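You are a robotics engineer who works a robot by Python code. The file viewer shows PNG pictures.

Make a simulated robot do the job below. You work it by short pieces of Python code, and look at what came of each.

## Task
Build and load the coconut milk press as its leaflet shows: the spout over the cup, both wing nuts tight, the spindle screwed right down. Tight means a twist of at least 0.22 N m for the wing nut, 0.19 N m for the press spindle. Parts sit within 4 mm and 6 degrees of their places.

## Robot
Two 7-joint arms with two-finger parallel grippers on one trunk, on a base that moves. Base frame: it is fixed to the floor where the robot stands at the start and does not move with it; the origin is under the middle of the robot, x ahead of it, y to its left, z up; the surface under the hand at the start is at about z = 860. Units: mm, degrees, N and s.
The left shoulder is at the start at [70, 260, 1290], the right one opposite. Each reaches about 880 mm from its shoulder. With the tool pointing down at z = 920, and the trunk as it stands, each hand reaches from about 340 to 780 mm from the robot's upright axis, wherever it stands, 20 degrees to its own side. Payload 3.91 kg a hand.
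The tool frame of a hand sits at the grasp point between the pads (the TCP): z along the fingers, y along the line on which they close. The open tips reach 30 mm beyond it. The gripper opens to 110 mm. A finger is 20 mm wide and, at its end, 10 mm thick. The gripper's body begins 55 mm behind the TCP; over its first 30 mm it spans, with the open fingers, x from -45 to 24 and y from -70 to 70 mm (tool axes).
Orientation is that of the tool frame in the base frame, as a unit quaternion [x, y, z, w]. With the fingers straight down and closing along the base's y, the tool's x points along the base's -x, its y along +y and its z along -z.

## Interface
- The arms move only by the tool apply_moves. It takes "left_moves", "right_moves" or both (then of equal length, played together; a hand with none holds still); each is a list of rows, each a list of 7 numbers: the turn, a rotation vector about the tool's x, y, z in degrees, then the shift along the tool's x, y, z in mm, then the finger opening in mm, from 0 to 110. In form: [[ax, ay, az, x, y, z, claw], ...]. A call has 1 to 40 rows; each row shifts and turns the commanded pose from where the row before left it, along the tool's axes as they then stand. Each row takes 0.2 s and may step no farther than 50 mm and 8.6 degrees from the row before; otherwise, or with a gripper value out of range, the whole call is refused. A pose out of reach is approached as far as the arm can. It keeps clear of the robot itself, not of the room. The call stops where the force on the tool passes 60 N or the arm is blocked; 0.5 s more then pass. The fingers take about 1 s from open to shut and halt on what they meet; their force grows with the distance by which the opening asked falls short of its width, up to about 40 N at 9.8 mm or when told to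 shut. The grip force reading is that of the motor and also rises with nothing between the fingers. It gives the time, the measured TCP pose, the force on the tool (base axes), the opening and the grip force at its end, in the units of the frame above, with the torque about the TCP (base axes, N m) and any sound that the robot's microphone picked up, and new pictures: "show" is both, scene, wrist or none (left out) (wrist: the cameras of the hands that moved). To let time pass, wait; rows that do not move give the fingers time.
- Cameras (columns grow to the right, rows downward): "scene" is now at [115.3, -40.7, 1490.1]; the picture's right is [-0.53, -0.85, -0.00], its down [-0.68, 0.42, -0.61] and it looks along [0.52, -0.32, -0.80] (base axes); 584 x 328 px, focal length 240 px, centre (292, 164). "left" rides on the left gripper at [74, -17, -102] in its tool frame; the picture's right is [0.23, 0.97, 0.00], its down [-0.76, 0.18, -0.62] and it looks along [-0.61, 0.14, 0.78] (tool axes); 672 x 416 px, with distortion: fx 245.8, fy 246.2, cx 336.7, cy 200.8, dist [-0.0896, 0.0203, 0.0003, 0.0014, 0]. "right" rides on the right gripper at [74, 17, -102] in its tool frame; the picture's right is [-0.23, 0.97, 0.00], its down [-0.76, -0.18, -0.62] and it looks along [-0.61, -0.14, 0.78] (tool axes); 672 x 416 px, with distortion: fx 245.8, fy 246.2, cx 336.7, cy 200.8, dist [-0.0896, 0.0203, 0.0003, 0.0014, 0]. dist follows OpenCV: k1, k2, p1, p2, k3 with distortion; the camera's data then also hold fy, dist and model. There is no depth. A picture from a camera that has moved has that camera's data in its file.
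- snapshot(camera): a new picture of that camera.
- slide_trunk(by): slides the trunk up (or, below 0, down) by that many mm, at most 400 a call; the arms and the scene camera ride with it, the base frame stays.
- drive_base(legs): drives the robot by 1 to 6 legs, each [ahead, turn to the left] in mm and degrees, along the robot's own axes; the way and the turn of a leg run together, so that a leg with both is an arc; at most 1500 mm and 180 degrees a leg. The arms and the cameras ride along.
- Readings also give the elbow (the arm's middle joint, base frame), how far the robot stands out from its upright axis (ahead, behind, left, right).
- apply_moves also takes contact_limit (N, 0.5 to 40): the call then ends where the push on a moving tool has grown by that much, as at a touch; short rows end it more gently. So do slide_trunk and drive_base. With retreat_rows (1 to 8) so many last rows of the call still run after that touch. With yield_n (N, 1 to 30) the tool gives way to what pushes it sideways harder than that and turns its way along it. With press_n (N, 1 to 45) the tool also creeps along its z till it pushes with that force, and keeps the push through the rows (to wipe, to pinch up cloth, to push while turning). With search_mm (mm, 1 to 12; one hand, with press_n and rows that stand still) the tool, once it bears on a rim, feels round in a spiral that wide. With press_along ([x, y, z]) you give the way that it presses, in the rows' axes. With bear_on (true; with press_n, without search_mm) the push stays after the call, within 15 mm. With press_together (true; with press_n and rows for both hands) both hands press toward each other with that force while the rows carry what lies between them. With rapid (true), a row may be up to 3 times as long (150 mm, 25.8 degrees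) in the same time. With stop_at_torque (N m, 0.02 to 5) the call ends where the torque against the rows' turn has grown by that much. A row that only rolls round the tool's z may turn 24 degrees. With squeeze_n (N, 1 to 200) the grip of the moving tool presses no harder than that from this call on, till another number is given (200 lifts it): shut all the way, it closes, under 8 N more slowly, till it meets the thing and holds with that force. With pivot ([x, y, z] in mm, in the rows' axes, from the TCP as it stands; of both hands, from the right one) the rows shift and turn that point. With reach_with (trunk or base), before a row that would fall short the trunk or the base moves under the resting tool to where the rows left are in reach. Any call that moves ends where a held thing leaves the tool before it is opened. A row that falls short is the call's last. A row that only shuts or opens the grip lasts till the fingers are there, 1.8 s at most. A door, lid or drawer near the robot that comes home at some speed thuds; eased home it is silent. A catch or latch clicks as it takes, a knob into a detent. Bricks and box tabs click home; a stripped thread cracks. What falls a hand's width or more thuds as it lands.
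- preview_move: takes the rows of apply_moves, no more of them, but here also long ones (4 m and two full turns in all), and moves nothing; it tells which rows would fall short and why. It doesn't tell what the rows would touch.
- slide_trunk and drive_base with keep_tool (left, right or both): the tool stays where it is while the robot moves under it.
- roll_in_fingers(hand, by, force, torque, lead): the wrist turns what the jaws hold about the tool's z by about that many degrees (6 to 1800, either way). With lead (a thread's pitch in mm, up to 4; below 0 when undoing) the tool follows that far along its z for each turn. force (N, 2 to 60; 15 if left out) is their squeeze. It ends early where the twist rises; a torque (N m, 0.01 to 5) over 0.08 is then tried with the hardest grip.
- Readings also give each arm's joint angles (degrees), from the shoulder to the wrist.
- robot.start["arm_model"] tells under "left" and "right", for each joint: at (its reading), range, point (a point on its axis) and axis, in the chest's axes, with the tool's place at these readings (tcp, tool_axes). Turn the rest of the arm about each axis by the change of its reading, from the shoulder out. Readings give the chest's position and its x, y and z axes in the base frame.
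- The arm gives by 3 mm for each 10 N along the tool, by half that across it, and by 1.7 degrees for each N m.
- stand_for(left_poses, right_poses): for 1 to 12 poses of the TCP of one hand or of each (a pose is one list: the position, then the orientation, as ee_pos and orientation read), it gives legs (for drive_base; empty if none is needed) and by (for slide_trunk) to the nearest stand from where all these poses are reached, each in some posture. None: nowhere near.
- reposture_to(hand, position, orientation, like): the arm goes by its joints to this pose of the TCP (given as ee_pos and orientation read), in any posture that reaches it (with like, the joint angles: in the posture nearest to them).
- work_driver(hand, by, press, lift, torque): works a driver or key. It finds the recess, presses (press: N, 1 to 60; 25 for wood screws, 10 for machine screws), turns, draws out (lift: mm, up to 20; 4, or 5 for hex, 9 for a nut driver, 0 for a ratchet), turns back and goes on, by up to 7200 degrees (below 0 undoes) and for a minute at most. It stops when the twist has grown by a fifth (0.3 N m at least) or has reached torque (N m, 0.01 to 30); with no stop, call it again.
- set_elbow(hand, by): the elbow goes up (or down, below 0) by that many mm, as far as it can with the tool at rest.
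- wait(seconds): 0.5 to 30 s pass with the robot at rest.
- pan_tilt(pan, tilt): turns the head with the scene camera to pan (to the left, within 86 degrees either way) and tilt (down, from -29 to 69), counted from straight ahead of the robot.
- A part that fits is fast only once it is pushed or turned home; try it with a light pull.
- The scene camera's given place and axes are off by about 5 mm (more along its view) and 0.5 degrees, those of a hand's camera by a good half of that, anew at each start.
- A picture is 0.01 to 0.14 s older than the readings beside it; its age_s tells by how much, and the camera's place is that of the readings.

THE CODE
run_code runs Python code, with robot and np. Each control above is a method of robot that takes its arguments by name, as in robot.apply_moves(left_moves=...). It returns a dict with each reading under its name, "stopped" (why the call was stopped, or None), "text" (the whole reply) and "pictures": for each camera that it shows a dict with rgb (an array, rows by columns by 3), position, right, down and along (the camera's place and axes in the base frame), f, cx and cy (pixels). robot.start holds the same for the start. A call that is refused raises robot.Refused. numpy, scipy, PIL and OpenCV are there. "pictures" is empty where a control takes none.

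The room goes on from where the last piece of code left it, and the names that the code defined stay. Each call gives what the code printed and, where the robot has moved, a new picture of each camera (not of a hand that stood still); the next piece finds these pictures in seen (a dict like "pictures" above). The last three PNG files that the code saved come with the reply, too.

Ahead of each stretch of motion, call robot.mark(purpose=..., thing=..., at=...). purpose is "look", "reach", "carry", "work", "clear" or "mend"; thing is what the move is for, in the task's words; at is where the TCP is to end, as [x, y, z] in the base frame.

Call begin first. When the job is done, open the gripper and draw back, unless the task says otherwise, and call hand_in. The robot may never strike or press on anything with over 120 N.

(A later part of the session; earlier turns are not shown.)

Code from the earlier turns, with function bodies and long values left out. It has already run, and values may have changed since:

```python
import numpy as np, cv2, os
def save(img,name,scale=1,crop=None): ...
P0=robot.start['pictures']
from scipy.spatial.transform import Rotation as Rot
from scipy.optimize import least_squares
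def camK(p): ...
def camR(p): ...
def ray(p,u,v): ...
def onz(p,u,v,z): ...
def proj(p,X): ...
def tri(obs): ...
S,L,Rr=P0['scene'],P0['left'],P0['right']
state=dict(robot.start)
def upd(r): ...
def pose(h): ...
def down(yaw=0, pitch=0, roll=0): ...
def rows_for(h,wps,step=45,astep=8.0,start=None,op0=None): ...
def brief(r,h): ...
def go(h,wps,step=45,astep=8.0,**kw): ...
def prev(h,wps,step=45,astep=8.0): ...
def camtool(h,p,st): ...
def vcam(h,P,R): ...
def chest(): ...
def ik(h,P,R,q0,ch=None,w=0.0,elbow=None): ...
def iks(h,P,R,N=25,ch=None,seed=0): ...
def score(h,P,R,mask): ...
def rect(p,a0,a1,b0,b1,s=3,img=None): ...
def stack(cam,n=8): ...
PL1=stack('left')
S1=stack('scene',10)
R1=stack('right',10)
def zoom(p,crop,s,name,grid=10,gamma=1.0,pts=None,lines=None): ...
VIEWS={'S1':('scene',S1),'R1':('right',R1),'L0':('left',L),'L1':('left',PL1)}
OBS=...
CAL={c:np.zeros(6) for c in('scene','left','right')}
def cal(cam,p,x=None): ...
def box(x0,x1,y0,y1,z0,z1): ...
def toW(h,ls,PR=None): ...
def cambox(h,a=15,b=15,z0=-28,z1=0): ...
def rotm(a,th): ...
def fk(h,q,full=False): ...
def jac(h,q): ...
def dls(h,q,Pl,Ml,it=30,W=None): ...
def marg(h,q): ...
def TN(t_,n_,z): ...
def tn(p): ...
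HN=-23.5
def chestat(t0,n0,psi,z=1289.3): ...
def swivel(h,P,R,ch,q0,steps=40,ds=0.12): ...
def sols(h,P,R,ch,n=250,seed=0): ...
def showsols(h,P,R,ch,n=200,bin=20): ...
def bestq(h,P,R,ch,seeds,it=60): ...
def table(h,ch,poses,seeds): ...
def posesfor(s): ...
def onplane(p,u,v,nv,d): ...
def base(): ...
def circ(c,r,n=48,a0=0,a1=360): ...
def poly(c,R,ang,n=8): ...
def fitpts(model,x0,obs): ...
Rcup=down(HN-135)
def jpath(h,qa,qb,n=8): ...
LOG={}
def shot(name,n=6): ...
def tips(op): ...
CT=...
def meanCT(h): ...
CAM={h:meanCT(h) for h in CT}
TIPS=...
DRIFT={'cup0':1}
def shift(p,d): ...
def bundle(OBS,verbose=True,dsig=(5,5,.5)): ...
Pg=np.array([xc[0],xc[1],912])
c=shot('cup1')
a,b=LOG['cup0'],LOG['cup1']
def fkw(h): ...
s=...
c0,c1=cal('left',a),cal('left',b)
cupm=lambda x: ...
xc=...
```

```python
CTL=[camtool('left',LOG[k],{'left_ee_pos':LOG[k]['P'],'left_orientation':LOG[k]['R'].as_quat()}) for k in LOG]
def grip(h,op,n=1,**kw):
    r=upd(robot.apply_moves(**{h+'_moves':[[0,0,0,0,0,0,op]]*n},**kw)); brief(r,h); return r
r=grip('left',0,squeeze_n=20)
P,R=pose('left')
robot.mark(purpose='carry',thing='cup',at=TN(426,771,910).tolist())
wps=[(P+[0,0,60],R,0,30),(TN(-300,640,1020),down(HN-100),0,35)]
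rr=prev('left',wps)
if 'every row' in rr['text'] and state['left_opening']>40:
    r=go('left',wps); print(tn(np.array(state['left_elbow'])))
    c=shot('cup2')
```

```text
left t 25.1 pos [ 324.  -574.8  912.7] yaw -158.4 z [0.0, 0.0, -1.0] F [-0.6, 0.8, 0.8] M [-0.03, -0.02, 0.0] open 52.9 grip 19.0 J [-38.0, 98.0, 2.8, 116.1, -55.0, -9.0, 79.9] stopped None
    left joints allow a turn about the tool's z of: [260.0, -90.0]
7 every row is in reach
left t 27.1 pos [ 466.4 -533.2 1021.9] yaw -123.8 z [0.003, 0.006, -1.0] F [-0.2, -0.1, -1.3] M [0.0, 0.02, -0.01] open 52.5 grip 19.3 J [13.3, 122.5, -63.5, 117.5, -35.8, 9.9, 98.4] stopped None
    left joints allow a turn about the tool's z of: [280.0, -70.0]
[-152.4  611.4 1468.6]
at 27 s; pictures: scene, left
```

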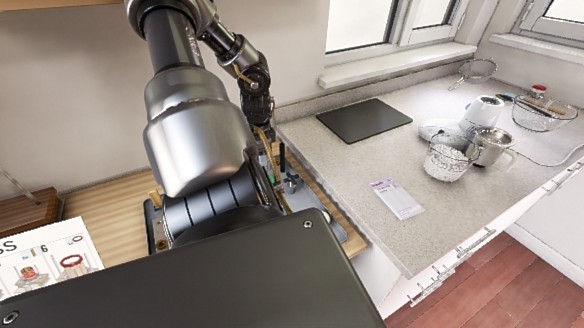

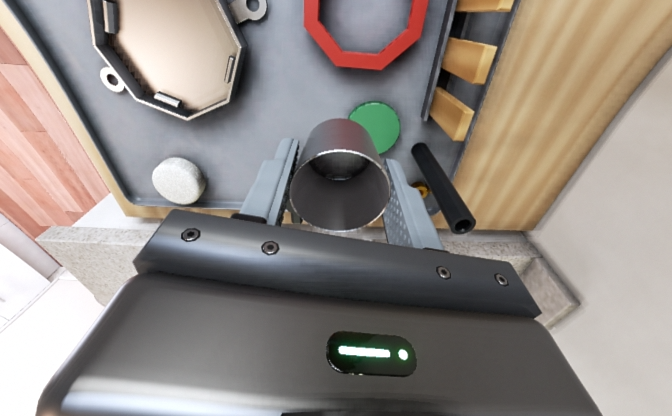

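```python
r=upd(robot.drive_base(legs=[[-302,18.2]])); brief(r,'left'); print(base(),tn(pose('left')[0]),tn(np.array(state['left_elbow'])))
c=shot('cup3')
wps=[(TN(426,750,1000),down(HN+1.5),0,40)]
_=prev('left',wps)
```

```text
left t 29.7 pos [ 487.8 -506.2 1021.3] yaw -122.5 z [0.005, 0.007, -1.0] F [0.0, 0.4, -0.5] M [-0.01, 0.02, -0.01] open 52.5 grip 18.8 J [13.4, 122.6, -63.8, 117.5, -35.7, 9.9, 98.2] stopped stopped in leg 1: the robot was blocked (the scanner: something stands in the base's way); the commanded pose is now the measured one
    stops so far: 1 | stopped in leg 1: the robot was blocked (the scanner: something stands in the base's way); the commanded pose is now the measured one
(array([  -1.5,   31.9, 1291. ]), np.float64(-97.45098242993957)) [-269.7  649.2 1021.3] [-122.7  618.8 1468.7]
18 left hand would fall short: row 14, 15, 17, 18 (row 14: joint 2, 3 at its end (1 is at the shoulder); short by 10.0 mm and 1.0 degrees; no clear posture reaches the last pose from here; it does with the base -100.0 mm ahead and 0.0 to the left; it does with the tool turned by [12.0, -28.0, 0.0] degrees about the base axes; with reach_with the robot looks for a place from which the rows are in reach)
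at 30 s; pictures: scene, right, left
```

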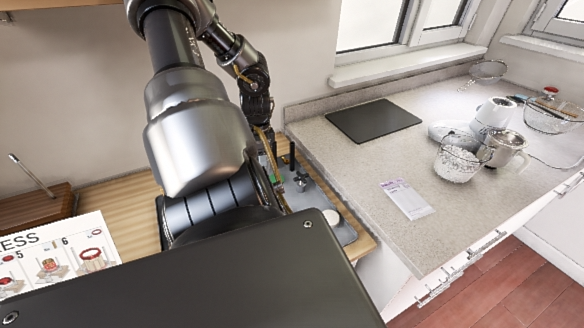

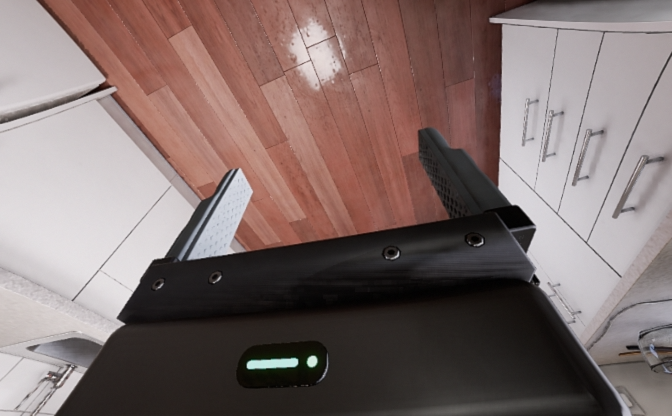

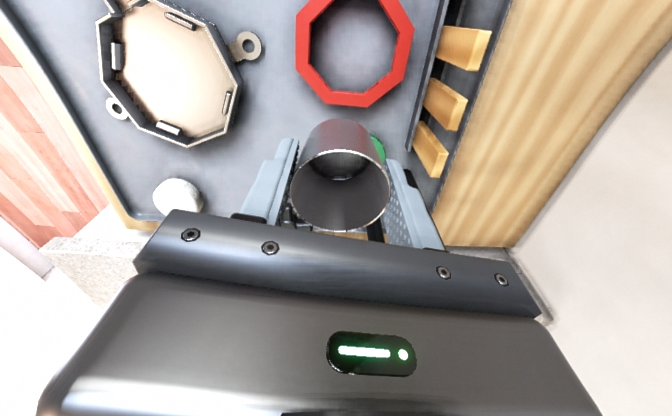

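```python
Sc,Rc_,L0c,L1c=cal('scene',S1),cal('right',R1),cal('left',L),cal('left',PL1)
zoom(Sc,(60,235,380,328),4.5,'a.png',grid=10,gamma=.7)
zoom(L0c,(220,0,440,160),6.5,'b.png',grid=10,gamma=1)
```

```text
at 30 s; pictures: a.png, b.png
```

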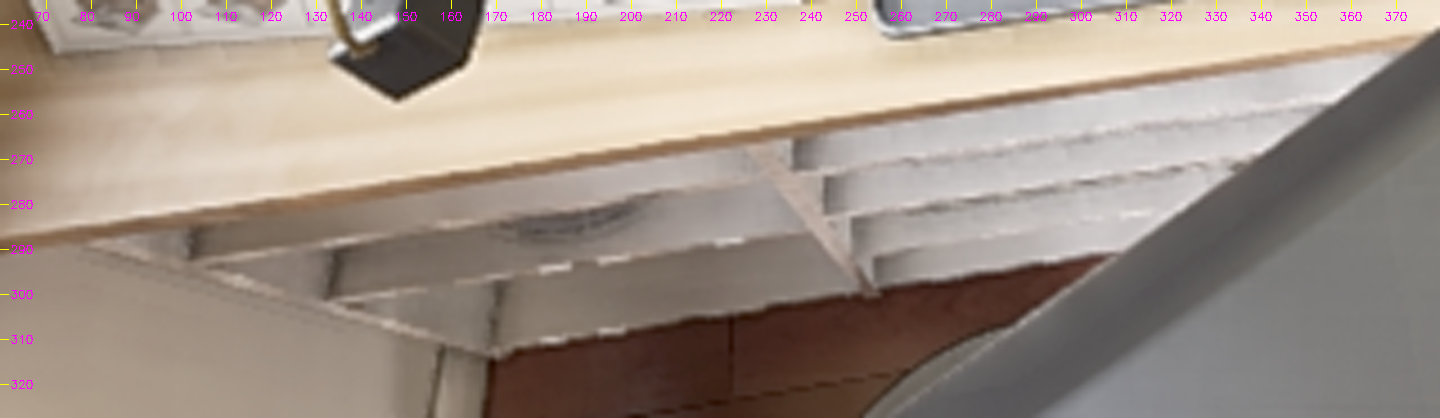

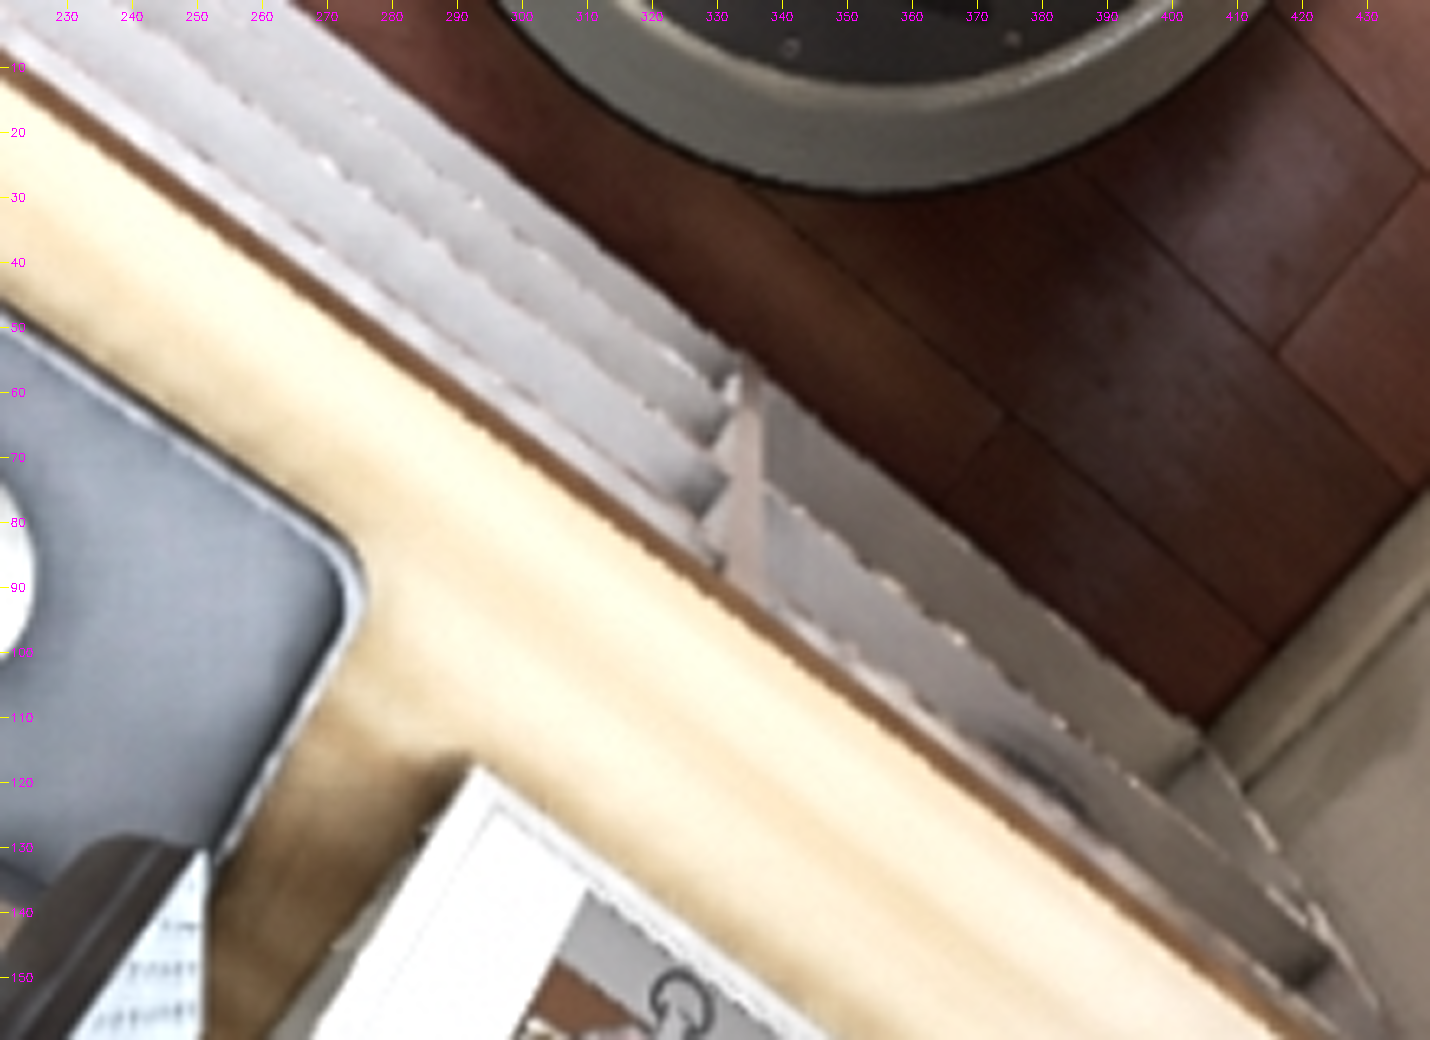

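```python
for o in ([(Sc,253.5,300),(L0c,335.3,55)],[(Sc,170.5,313.7),(L0c,404.5,113)],[(Sc,133,301),(L0c,422.5,142)]):
    a=tri(o); print(tn(a[0]),a[1])
print([tn(onz(L0c,u,v,860)) for u,v in[(220,7),(300,66),(410,153)]])
```

```text
[157.2 328.3 195.2] [array([ 0.3, -0.3]), array([ 0.4, -0. ])]
[560.5 337.4 127.6] [array([0.6, 0. ]), array([0.4, 0.5])]
[548.6 339.9 476.7] [array([3.8, 0.7]), array([2. , 3.2])]
[array([-44.5, 306.9, 860. ]), array([ 81.2, 307.3, 860. ]), array([313. , 310.5, 860. ])]
at 30 s; pictures: none, as the robot has not moved
```

```python
r=upd(robot.drive_base(legs=[[0,8.5],[-228,1.5],[-58,7.5]])); brief(r,'left'); print(base(),tn(pose('left')[0]),tn(np.array(state['left_elbow'])))
c=shot('cup4')
wps=[(TN(426,750,1000),down(HN+1.5),0,40)]
_=prev('left',wps)
```

```text
left t 33.3 pos [ 716.3  -76.1 1021.4] yaw -104.7 z [0.002, 0.007, -1.0] F [-0.3, -0.1, 0.0] M [0.02, -0.01, -0.01] open 52.5 grip 19.0 J [13.4, 122.5, -63.8, 117.6, -35.7, 9.8, 98.2] stopped None
    stops so far: 1
(array([ 281.1,   17.6, 1291. ]), np.float64(-79.59124414392745)) [ 215.8  687.2 1021.4] [ 348.5  609.1 1470.2]
11 every row is in reach
at 33 s; pictures: scene, right, left
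```

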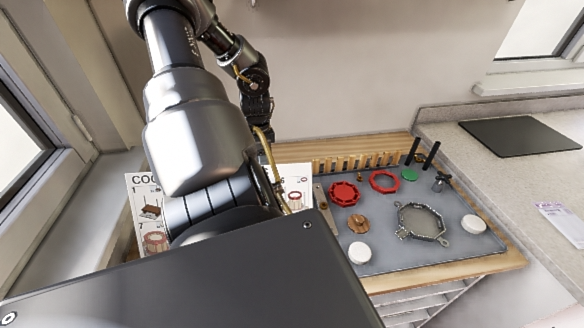

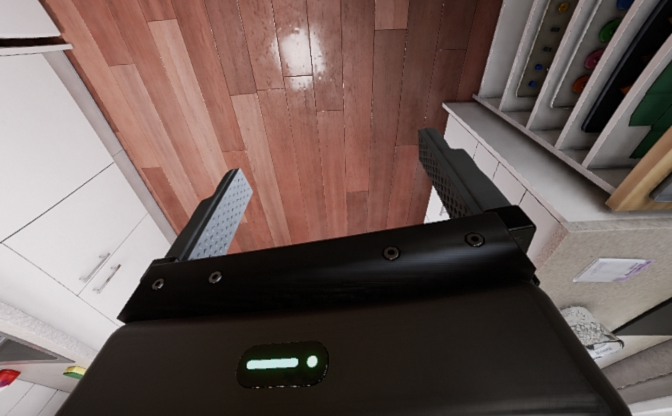

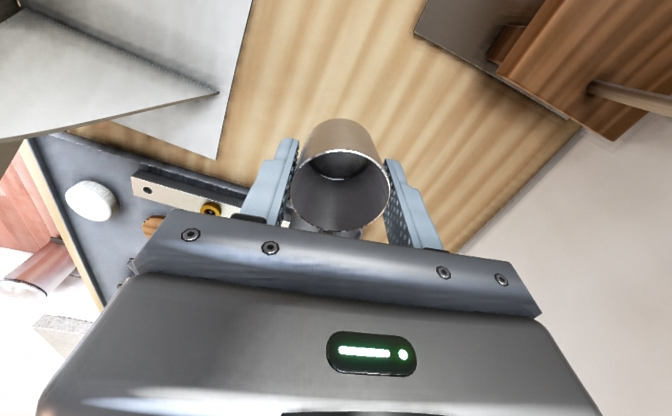

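```python
def el(): print('elbow',np.round(tn(np.array(state['left_elbow']))),'tcp',tn(pose('left')[0]),'chest',state['chest position'])
wps=[(TN(424,760,1000),down(HN+1.5),0,40)]
r=go('left',wps); el()
c=shot('cup5'); zoom(c,(100,0,560,260),3,'a.png',grid=20,lines=[circ(TN(426,771,863),31)])
```

```text
left t 36.1 pos [866.3  86.2 999.7] yaw -22.1 z [0.0, 0.0, -1.0] F [-0.2, 0.2, -0.6] M [-0.03, -0.01, 0.0] open 52.5 grip 19.5 J [37.5, 125.0, -105.3, 94.3, -26.9, 23.3, 150.0] stopped None
    left joints allow a turn about the tool's z of: [360.0, -30.0] | stops so far: 1
elbow [ 443.  585. 1439.] tcp [424.5 760.1 999.7] chest [128.0, 251.1, 1291.0]
at 36 s; pictures: scene, left, a.png
```

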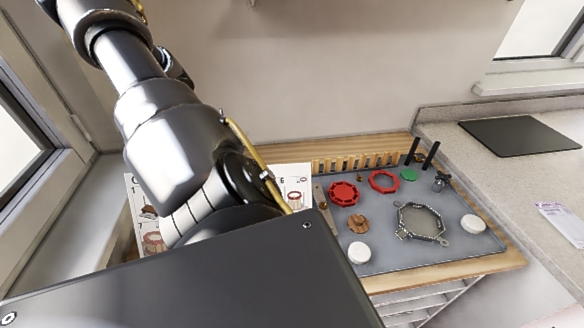

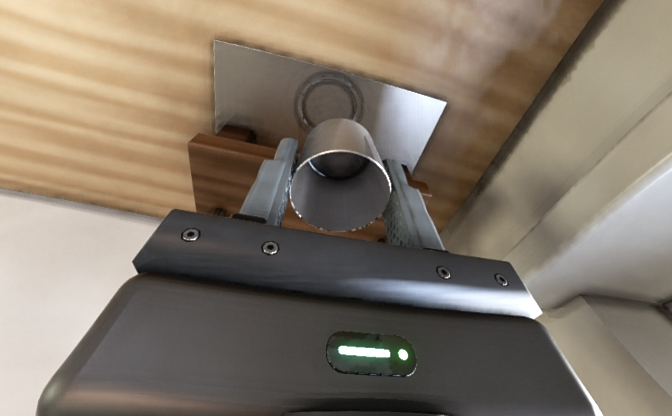

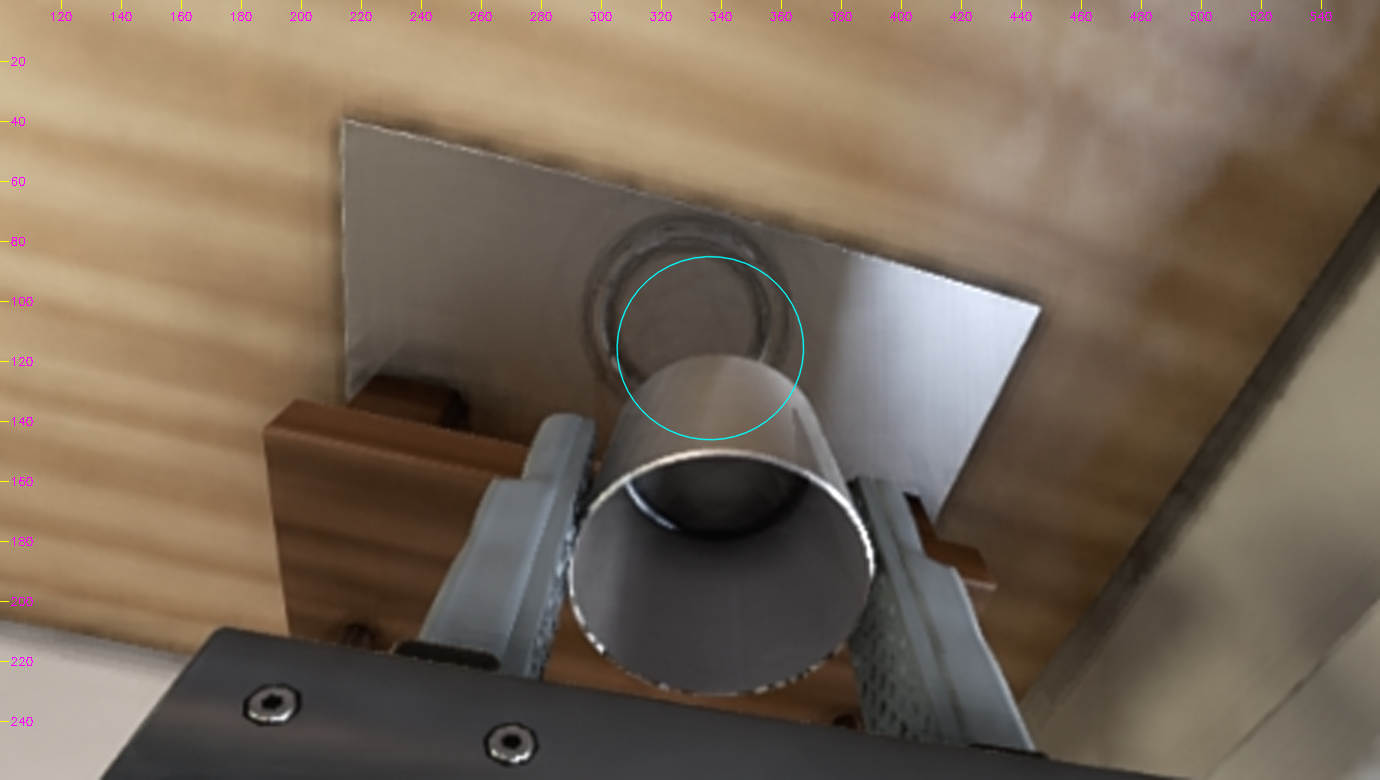

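```python
zoom(LOG['cup4'],(400,0,660,160),5.5,'a.png',grid=10)
zoom(LOG['cup2'],(80,0,520,240),3.4,'b.png',grid=10)
zoom(LOG['cup3'],(80,0,520,240),3.4,'c.png',grid=10)
```

```text
at 36 s; pictures: a.png, b.png, c.png
```

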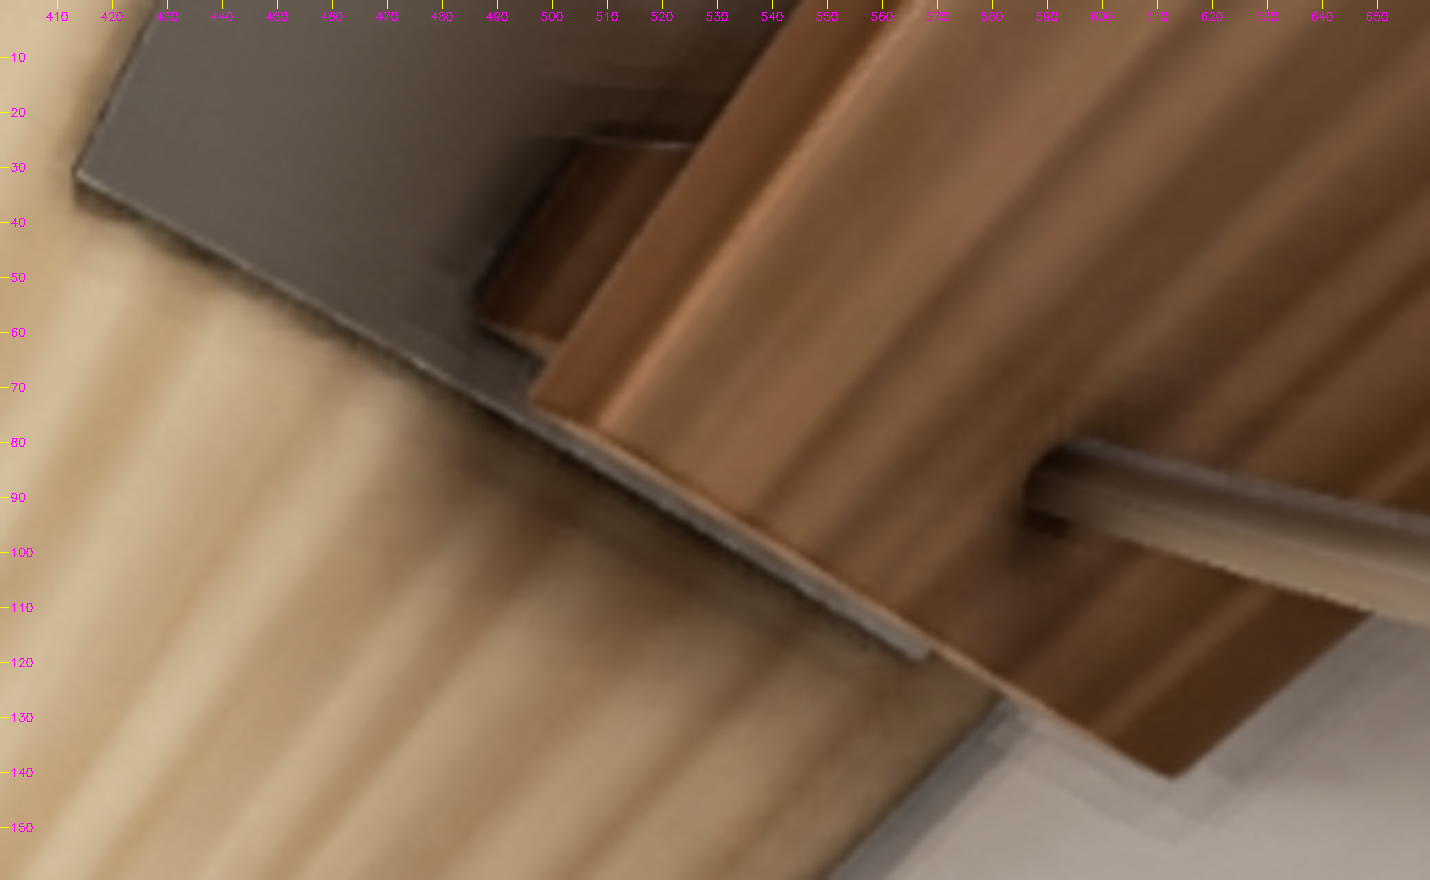

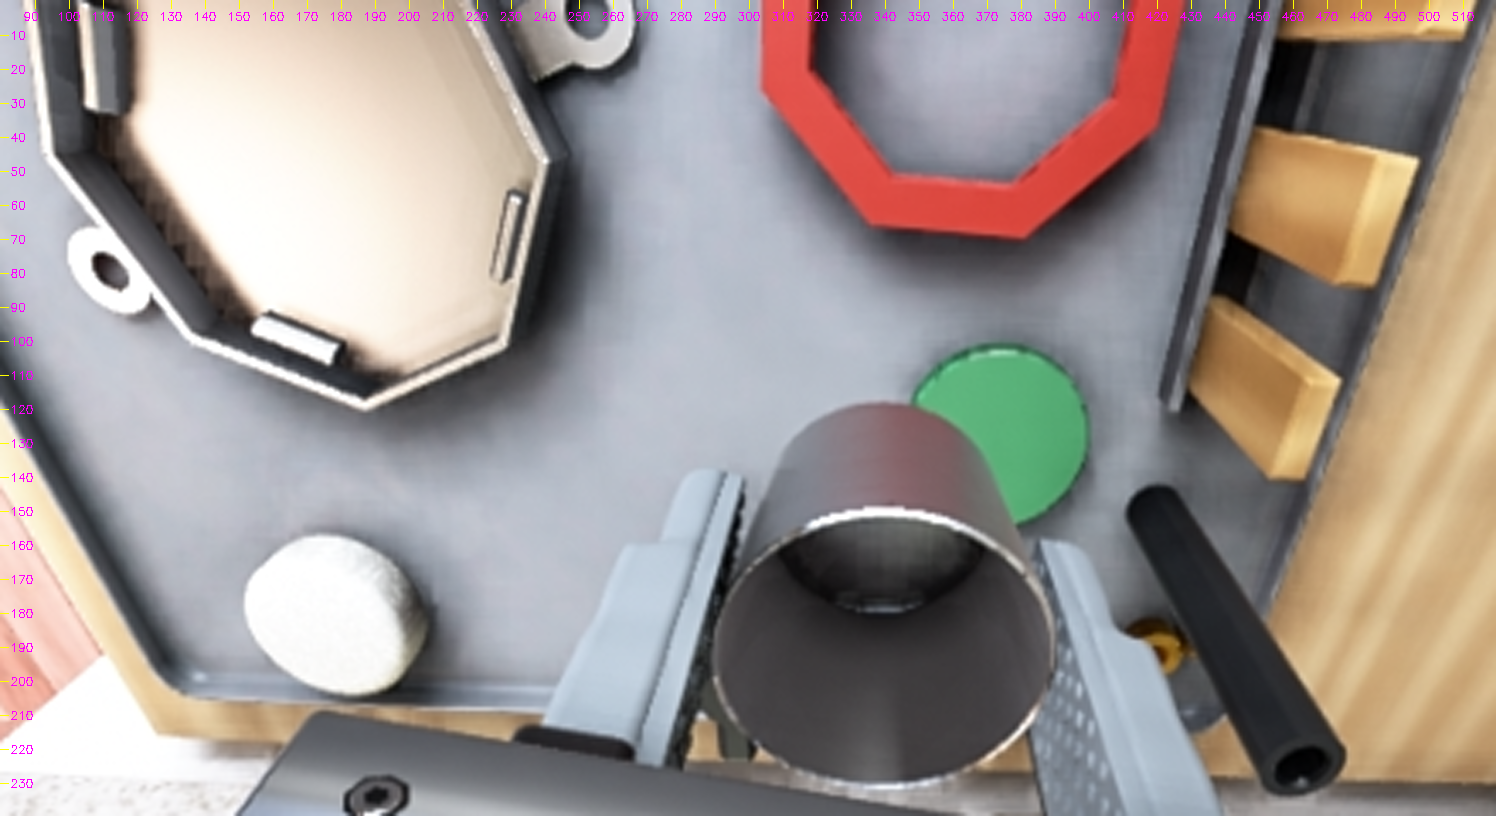

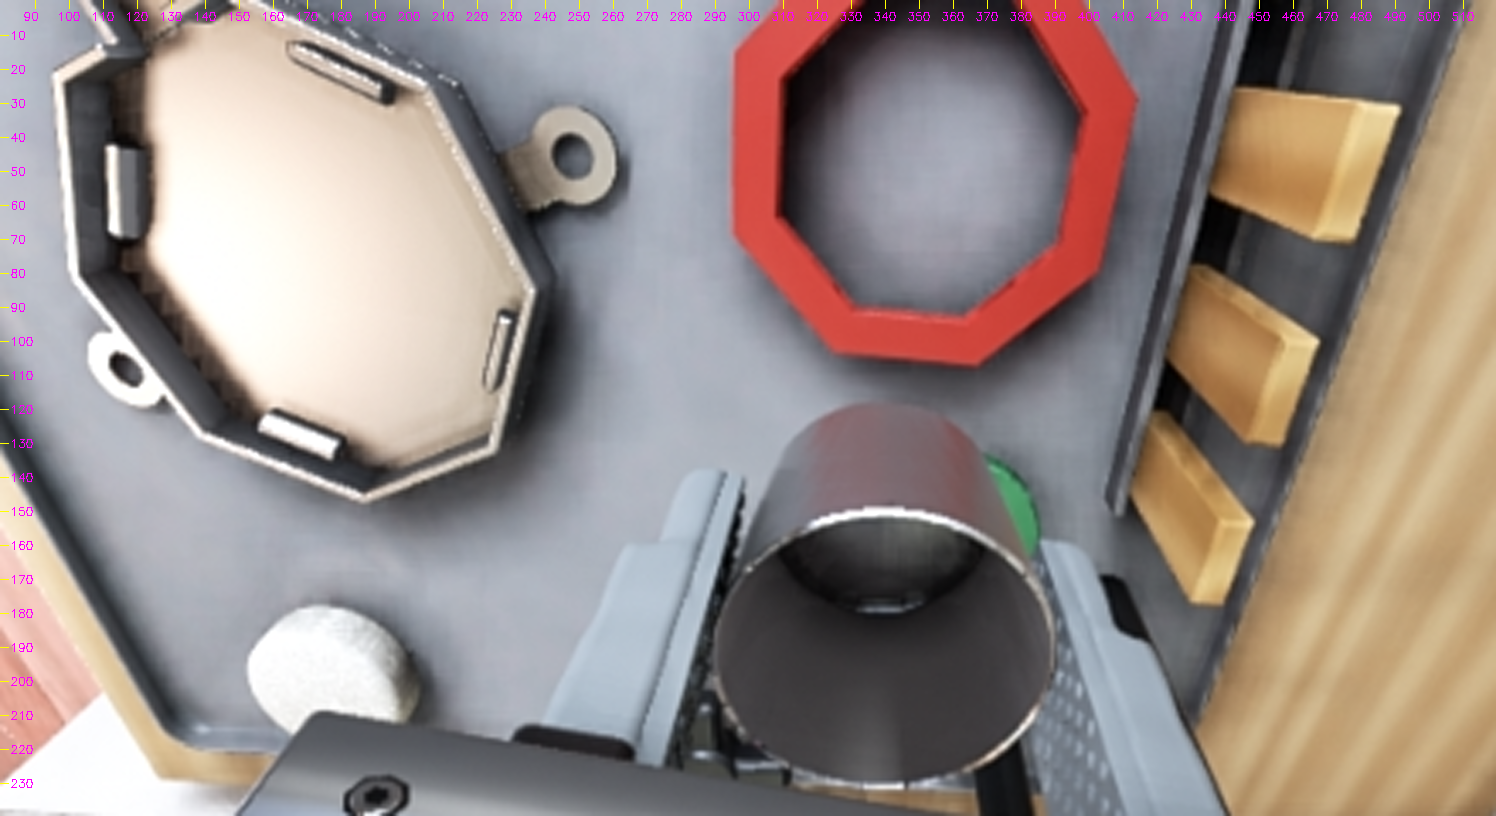

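```python
def addobs(d):
    for k,v in d.items(): OBS.setdefault(k,[]).extend(v)
OBS.pop('cuptop'); OBS.pop('white2')
addobs({'ringb':[('cup3',295.7,19)],'ringa':[('cup3',295.7,67.7),('cup2',303.7,25)],'ringh':[('cup3',325.5,103),('cup2',336,66)],'ringg':[('R1',290.7,160),('cup3',367.3,107.3),('cup2',381.5,69.8)],
'ringf':[('R1',305.5,177.5),('cup3',403,79),('cup2',420,36)],'ringe':[('cup3',414.3,28.7)],
'lug1':[('cup3',248.3,45.3)],'lug2':[('cup3',116,107.5),('cup2',111.7,79)],'panv1':[('cup3',204.7,26)],'panv2':[('cup3',236.5,85.5),('cup2',240.7,46.5)],
'panv3':[('cup3',225,131),('cup2',228,101),('R1',274.5,62.3)],'panv4':[('cup3',186.5,146),('cup2',187,119),('cup1',193.7,96)],'panv5':[('cup3',138.5,127.5),('cup2',136.5,99.5)],
'panv6':[('cup3',101.7,80),('cup2',94,45),('cup0',146.5,27)],
's6':[('cup3',481,50)],'s7':[('cup3',458,114.5),('cup2',486,64)],'s8':[('cup3',440,165),('cup2',464,125.5)],'sl2top':[('cup2',462.5,225)],'spin':[('cup1',496.5,119)],
'plFR':[('cup4',413.5,31.5),('cup5',213.7,39.7),('R1',548.5,218.3)],'plFL':[('cup5',446.7,102.3),('R1',621,229.5)],
'bfr':[('cup4',496,72),('cup5',198,133),('R1',538,252.7)],'tfr':[('cup4',509,78),('cup5',187.5,144)],'tbr':[('cup4',613,141.3),('S1',182.3,93.7)],
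'rrodbot':[('cup4',594,88),('S1',172.3,104.7)],'tfl':[('cup5',432,195.5)]})
DRIFT={'cup0':1,'cup1':1,'cup2':1,'cup3':2,'cup4':3,'cup5':3}
from scipy.sparse import lil_matrix
def fastproj(Pc,M,p,X):
    Xc=(X-Pc)@M; x=Xc[:,0]/Xc[:,2]; y=Xc[:,1]/Xc[:,2]; r2=x*x+y*y; d=p.get('dist',np.zeros(5)); k=1+d[0]*r2+d[1]*r2*r2
    return np.stack([p['f']*(x*k+2*d[2]*x*y+d[3]*(r2+2*x*x))+p['cx'],p.get('fy',p['f'])*(y*k+d[2]*(r2+2*y*y)+2*d[3]*x*y)+p['cy']],1)
VERR={}
def bundle(OBS,verbose=True,dsig=(5,5,.5),vsig=(.7,.7,.7,.08,.08,.08)):
    names=list(OBS); cams=['scene','left','right']; nd=max(DRIFT.values()) if DRIFT else 0
    X0=[tri([(cal(*VIEWS[v]),a,b) for v,a,b in OBS[k]])[0] for k in names]
    used=sorted({v for k in names for v,_,_ in OBS[k]})
    sig=np.r_[[4,4,6,.4,.4,.4],[2.5,2.5,3.5,.25,.25,.25],[2.5,2.5,3.5,.25,.25,.25],.7,.7,np.tile(dsig,nd),np.tile(vsig,len(used))]; n0=len(sig); nv=20+3*nd
    byv={v:[(i,a,b) for i,k in enumerate(names) for w,a,b in OBS[k] if w==v] for v in used}
    byv={v:(np.array([o[0] for o in l]),np.array([o[1:] for o in l],float)) for v,l in byv.items()}
    RC={v:camR(VIEWS[v][1]) for v in used}
    tc={h:vcam(h,np.zeros(3),Rot.identity()) for h in('left','right')}
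    def vres(x,j,v):
        c,p=VIEWS[v]; m=x[6*cams.index(c):6*cams.index(c)+6]; e=x[nv+6*j:nv+6*j+6]
        Pc=np.array(p['position'])+RC[v]@m[:3]+e[:3]; M=Rot.from_rotvec(e[3:],degrees=True).as_matrix()@RC[v]@Rot.from_rotvec(m[3:],degrees=True).as_matrix()
        if v in DRIFT:
            d=x[17+3*DRIFT[v]:20+3*DRIFT[v]]; Rz=rotm([0,0,1],np.radians(d[2])); Pc=Rz@Pc+[d[0],d[1],0]; M=Rz@M
        return fastproj(Pc,M,p,x[n0:].reshape(-1,3)[byv[v][0]])-byv[v][1]
    def tipres(x):
        r=[]
        for h in('left','right'):
            for op,uv in TIPS[h]:
                tp=tips(op); tp[:,0]*=1+x[18]/10; tp[:,2]+=x[19]
                r.append((proj(cal(h,tc[h],x[6*cams.index(h):6*cams.index(h)+6]),tp)-uv).ravel())
        return np.concatenate(r)
    def f(x): return np.concatenate([x[:n0]/sig,tipres(x)/0.4]+[vres(x,j,v).ravel()/0.45 for j,v in enumerate(used)])
    s=least_squares(f,np.r_[np.concatenate([CAL[c] for c in cams]),np.zeros(n0-18),np.concatenate(X0)],loss='soft_l1',f_scale=2,max_nfev=30)
    for i,c in enumerate(cams): CAL[c]=s.x[6*i:6*i+6]; print(c,np.round(CAL[c],2).tolist())
    print('pad,drift',np.round(s.x[18:nv],2).tolist(),'tips',tipres(s.x),'cost',s.cost)
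    out={k:s.x[n0+3*i:n0+3+3*i] for i,k in enumerate(names)}
    for j,v in enumerate(used):
        VERR[v]=s.x[nv+6*j:nv+6*j+6]; p=VIEWS[v][1]; rs=vres(s.x,j,v)
        print(v,np.round(VERR[v],2).tolist(),'tcp-based minus cam',(p['P']+p['R'].apply(CAM['left'][0])-p['position']) if 'P' in p else '', 'rms %.2f'%np.sqrt((rs**2).mean()),[(names[i],np.round(e,1).tolist()) for i,e in zip(byv[v][0],rs) if np.abs(e).max()>1.1])
    if verbose: print('; '.join('%s %s'%(k,tn(out[k])) for k in names))
    return out
CT['left']=[camtool('left',L,robot.start)]+[camtool('left',LOG[k],{'left_ee_pos':LOG[k]['P'],'left_orientation':LOG[k]['R'].as_quat()}) for k in LOG]
print([np.round(c[0],1).tolist() for c in CT['left']]); CAM['left']=meanCT('left'); print(CAM['left'][0])
print([np.round(Rot.from_matrix(c[1]@CAM['left'][1].T).as_rotvec(degrees=True),2).tolist() for c in CT['left']])
X=bundle(OBS)
```

```text
[[72.6, -18.5, -103.8], [73.7, -17.6, -104.5], [74.3, -15.8, -101.8], [73.7, -17.8, -103.8], [73.4, -17.0, -102.4], [73.9, -15.5, -102.2], [71.2, -17.0, -102.6]]
[  73.3  -17.  -103. ]
[[0.06, 0.03, -0.04], [0.06, 0.19, 0.09], [0.06, 0.1, 0.04], [-0.11, -0.06, -0.13], [0.03, -0.19, 0.07], [-0.03, -0.05, -0.03], [-0.07, -0.02, 0.01]]
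scene [-0.99, 1.47, 7.77, 0.12, 0.25, -0.18]
left [-1.66, 1.06, -2.61, 0.3, -0.1, 0.18]
right [5.91, -1.25, -1.2, -0.17, -0.12, 0.05]
pad,drift [-0.45, -0.48, 1.06, 1.36, -0.12, 0.2, 1.09, 0.09, -0.24, 1.74, -0.05] tips [ 0.4 -0.  -0.1  0.2 -0.1 -0.1 -0.2  0.3  0.2  0.1 -0.1  0.4  0.4 -0.1 -0.6 -0.7] cost 75.18345785341978
L0 [-0.03, -0.18, 0.17, -0.01, -0.0, -0.06] tcp-based minus cam  rms 0.33 []
L1 [-0.85, 0.08, -0.79, 0.02, 0.07, 0.06] tcp-based minus cam  rms 0.40 [('ringb', [-1.5, -0.4]), ('panv1', [1.3, -0.2])]
R1 [0.82, -0.0, 0.54, 0.01, -0.05, -0.07] tcp-based minus cam  rms 0.27 [('ringb', [-1.1, 0.0])]
S1 [0.03, 0.02, -0.1, -0.01, 0.0, -0.0] tcp-based minus cam  rms 0.32 [('panv5', [-1.4, 0.4])]
cup0 [0.31, -0.2, 0.25, -0.02, -0.0, 0.03] tcp-based minus cam [-0.2 -0.7 -1.5] rms 0.33 []
cup1 [-0.28, 0.52, -1.21, 0.01, -0.02, -0.04] tcp-based minus cam [-1.4  0.8  1.2] rms 0.19 []
cup2 [-0.01, -0.27, -0.3, -0.01, 0.03, 0.0] tcp-based minus cam [ 0.4 -0.8 -0.8] rms 0.26 []
cup3 [0.0, 0.02, 0.94, 0.01, 0.02, -0.0] tcp-based minus cam [-0.1 -0.1  0.7] rms 0.22 []
cup4 [0.48, 0.55, 0.19, 0.03, -0.03, 0.01] tcp-based minus cam [-1.6 -0.2  0.8] rms 0.13 []
cup5 [-0.49, -0.51, 0.12, -0.03, 0.02, -0.02] tcp-based minus cam [-1.9  0.7  0.4] rms 0.13 []
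lrodtop [ 500.9  868.2 1098.8]; lrodbot [500.8 869.3 925.2]; tfr [305.2 799.7 922.3]; tfl [526.8 800.9 920.2]; tbl [528.6 939.4 921.3]; barh1 [ 33.3 494.  881.3]; barh2 [ 33.3 663.5 880.5]; barc1 [ 18.2 474.8 880.3]; barc2 [ 50.3 474.5 880.5]; barnut [ 33.9 579.2 888.5]; lug1 [-218.3  561.4  865.9]; knob [-58.8 506.5 893.2]; green [-328.9  678.9  869.4]; wn1 [-134.6  691.2  870.1]; wn2 [-409.5  751.6  872.4]; sl1top [-412.   709.   987.8]; sl2top [-355.6  741.4  989.1]; spin [-387.5  599.5  930.2]; ringa [-233.2  607.4  880.2]; ringb [-194.6  608.3  880.3]; ringh [-264.4  636.2  879.6]; white1 [-23.2 411.6 878.6]; panv1 [-202.9  530.7  883.3]; panv2 [-251.4  550.4  881.5]; spoutc [-155.1  456.9  867.2]; s8 [-292.7  740.7  939.9]; s7 [-247.   740.7  940.7]; s6 [-201.9  741.7  939.7]; s5 [-157.5  741.4  939.3]; s4 [-112.5  740.9  940. ]; s3 [-67.9 741.7 938.2]; s2 [-22.4 741.2 939.8]; s1 [ 22.1 742.7 938.9]; ringe [-194.9  708.8  880.9]; lug2 [-281.4  405.2  868. ]; panv4 [-318.4  482.2  880.9]; panv5 [-297.8  435.   882.9]; ringg [-266.3  678.6  876.8]; ringf [-236.4  708.4  878.4]; panv3 [-298.8  530.3  881. ]; panv6 [-249.6  416.3  883.4]; plFR [305.2 728.  862.9]; plFL [526.3 728.6 861.2]; bfr [305.5 798.8 902.7]; tbr [304.8 937.1 923.1]; rrodbot [327.5 864.2 931. ]
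at 36 s; pictures: none, as the robot has not moved
```

```python
c=cal('left',LOG['cup5']); Rc_=cal('right',R1)
zoom(c,(280,55,400,240),7,'a.png',grid=10)
xr=fitpts(lambda x:[circ([x[0],x[1],862.5],x[2],120)],[866,86,30],[(c,0,[(294,105),(303,81.5),(328,70.7),(352,80),(362.7,104),(300,126),(360,118)])]); print(tn(np.r_[xr[:2],0]))
xr2=fitpts(lambda x:[circ([x[0],x[1],862.5],x[2],120)],[866,86,30],[(Rc_,0,[(562.3,239),(569,243),(580,239.5),(587.7,231),(582,226),(571,229.5)])]); print(tn(np.r_[xr2[:2],0]))
def intool(p):
    q=dict(p); Ri=p['R'].inv(); v=vcam('left',np.zeros(3),Rot.identity()); v['rgb']=p['rgb']; return cal('left',v)
ct=intool(LOG['cup5'])
cm=lambda x:[circ([x[0],x[1],x[2]],26.2,120),circ([x[0],x[1],x[3]],x[4],120)]
xh=fitpts(cm,[0,0,-4,48,25],[(ct,0,[(289.5,190),(302,164),(338,150),(376,163),(391,190),(377,218),(340,231),(303,218.5)]),(ct,1,[(339,117.5),(316,125),(361,124)])])
```

```text
fit [866.2, 75.89, 33.76] rms 0.37
[415.  764.1   0. ]
fit [864.14, 77.28, 29.15] rms 0.20
[415.4 761.6   0. ]
fit [-1.32, 0.2, -3.26, 44.15, 24.73] rms 0.32
at 36 s; pictures: a.png
```

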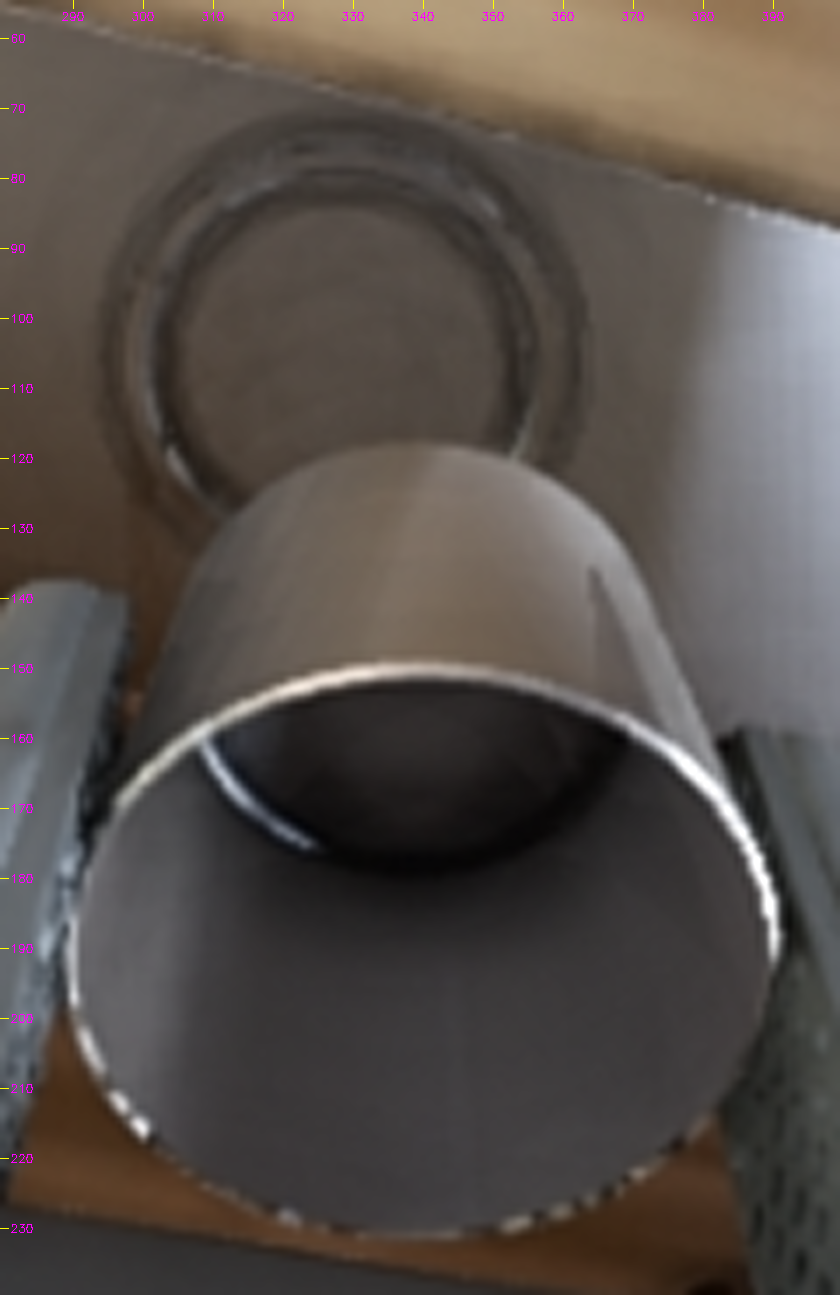

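```python
def shot(name,n=6):
    p=stack('left',n); p['P'],p['R']=pose('left'); p['open']=state['left_opening']; p['fk']=fkw('left'); p['J']=state['left_joint angles']; LOG[name]=p; VIEWS[name]=('left',p); return cal('left',p)
R0=down(HN)
r=go('left',[(TN(415,762.3,928),R0,0,25)]); el()
c=shot('cup6')
Pr=TN(415,763.5,863)
zoom(c,(230,50,450,240),6,'a.png',grid=10,lines=[circ(Pr,33.7),circ(Pr,27.5)]+toW('left',cm(xh)))
```

```text
left t 37.6 pos [864.4  77.6 928.4] yaw -23.1 z [-0.004, 0.001, -1.0] F [0.8, 0.1, -0.8] M [-0.01, 0.02, -0.02] open 52.5 grip 19.4 J [44.2, 116.5, -115.2, 89.9, -22.1, 18.9, 150.9] stopped None
    left joints allow a turn about the tool's z of: [350.0, -50.0] | stops so far: 1
elbow [ 431.  610. 1382.] tcp [415.8 761.8 928.4] chest [128.2, 251.1, 1291.0]
at 38 s; pictures: scene, left, a.png
```

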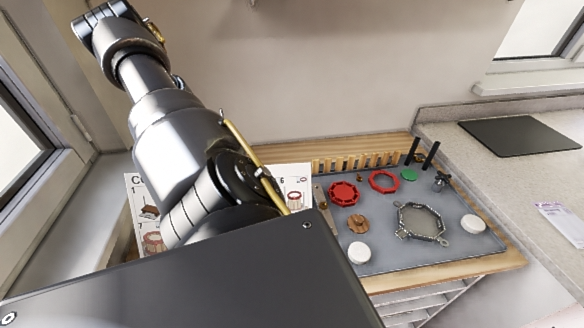

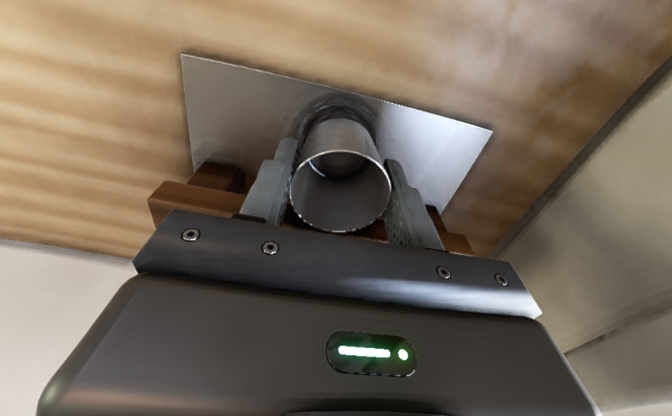

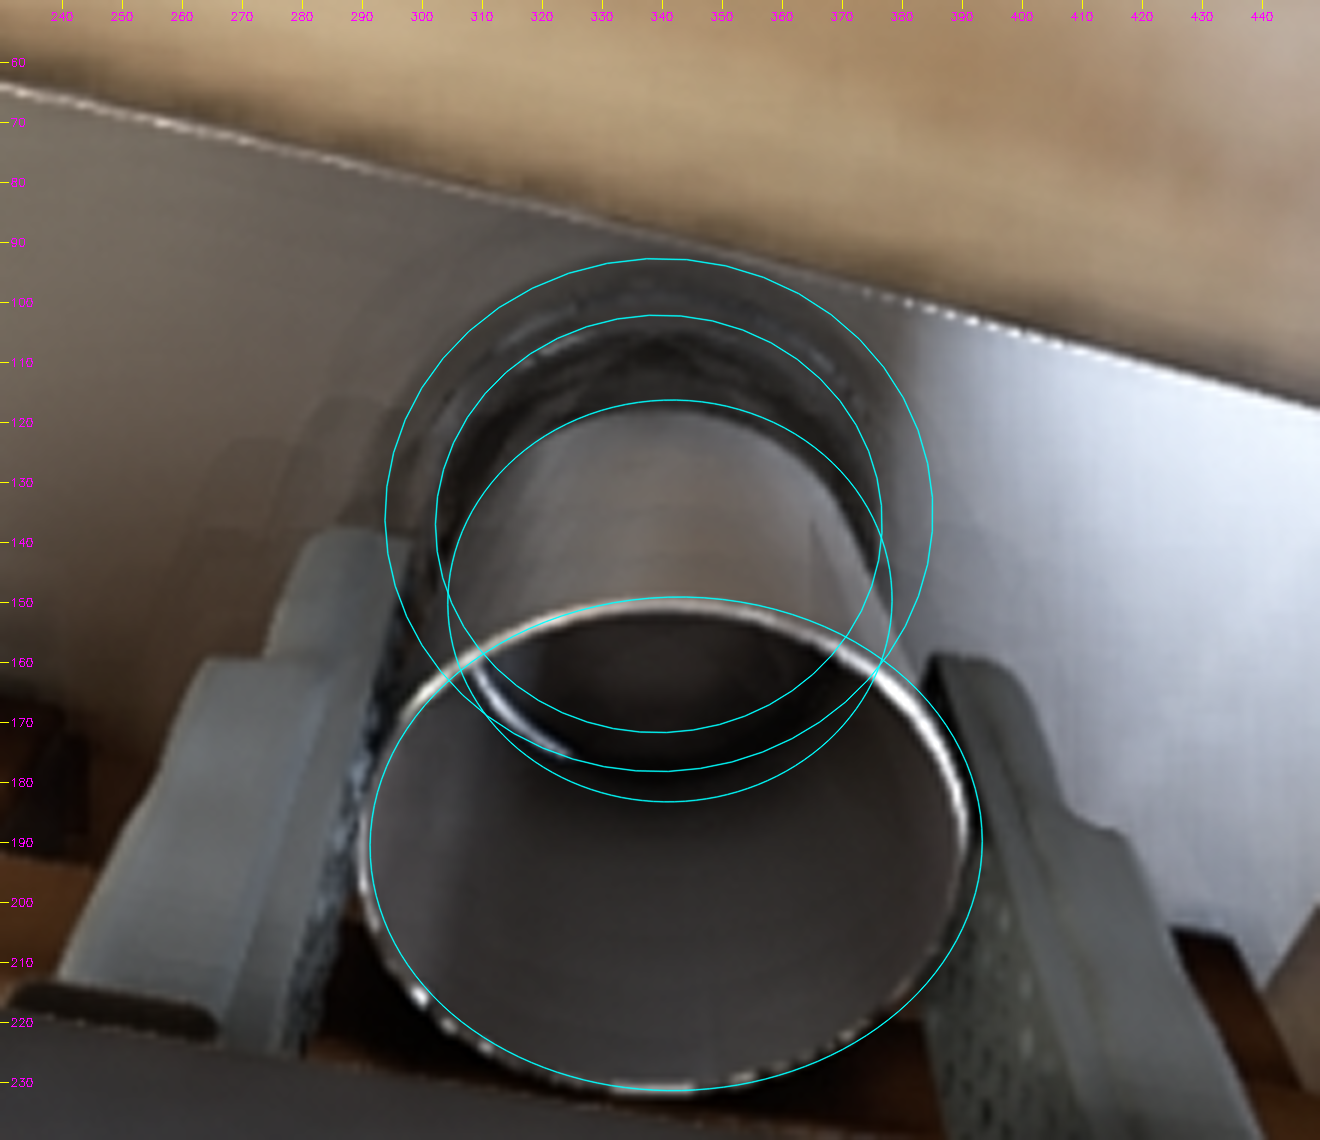

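```python
def campose(p):
    M=camR(p)@CAM['left'][1].T; R=Rot.from_matrix(M); return np.array(p['position'])-R.apply(CAM['left'][0]),R
def tp():
    return campose(robot.snapshot(camera='left')['pictures']['left'])
for k in('cup5','cup6'): print(k,tn(campose(LOG[k])[0]),tn(LOG[k]['P']),tn(LOG[k]['fk'][0]) if 'fk' in LOG[k] else '')
def ang(R):
    M=R.as_matrix(); return 'yawN %.2f ztn %s'%(np.degrees(np.arctan2(-M[1,0],-M[0,0]))-HN,np.round(tn(M[:,2]),4).tolist())
def mv(wps,step=45,astep=8.0,dry=False,**kw):
    st=tp(); rows=rows_for('left',wps,step,astep,start=st)
    if dry:
        r=robot.preview_move(left_moves=rows); print(len(rows),r['text']); return 'every row' in r['text']
    r=upd(robot.apply_moves(left_moves=rows,**kw)); rep(r); return r
def rep(r):
    P,R=tp(); ex=[l for l in r['text'].split('\n') if not any(l.startswith(k) for k in ('time','left_','right_','trunk travel','robot x','stands out','chest','head pan','stops so','stopped'))]
    print('t',r.get('time'),'cam-tcp',tn(P),ang(R),'| read',tn(pose('left')[0]),'F',tn(np.array(state['left_contact_force'])),'M',np.round(tn(np.array(state['left_moment'])),2).tolist(),'open',state['left_opening'],'grip',state['left_finger_force'],'J',np.round(state['left_joint angles']).astype(int).tolist(),'elbow',np.round(tn(np.array(state['left_elbow']))),'STOP:',r.get('stopped'),ex)
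r=mv([(TN(415,762.3,906),R0,0,4)],contact_limit=4)
```

```text
cup5 [424.7 762.1 999.3] [424.5 760.1 999.7] 
cup6 [415.  763.1 927.3] [415.8 761.8 928.4] [415.1 761.9 927.6]
t 39.3 cam-tcp [415.2 764.1 912.7] yawN -0.08 ztn [-0.0013, -0.0005, -1.0] | read [415.1 762.6 913.2] F [-0.1  0.8 -0.1] M [-0.06, -0.03, 0.01] open 52.5 grip 19.0 J [46, 115, -118, 89, -21, 18, 151] elbow [ 427.  617. 1373.] STOP: stopped in row 6 (left hand): the force on the tool changed by as much as was asked; the commanded pose now lies on the row's line, as far along as the tool got ["left joints allow a turn about the tool's z of: [350.0, -50.0]"]
at 39 s; pictures: scene, left
```

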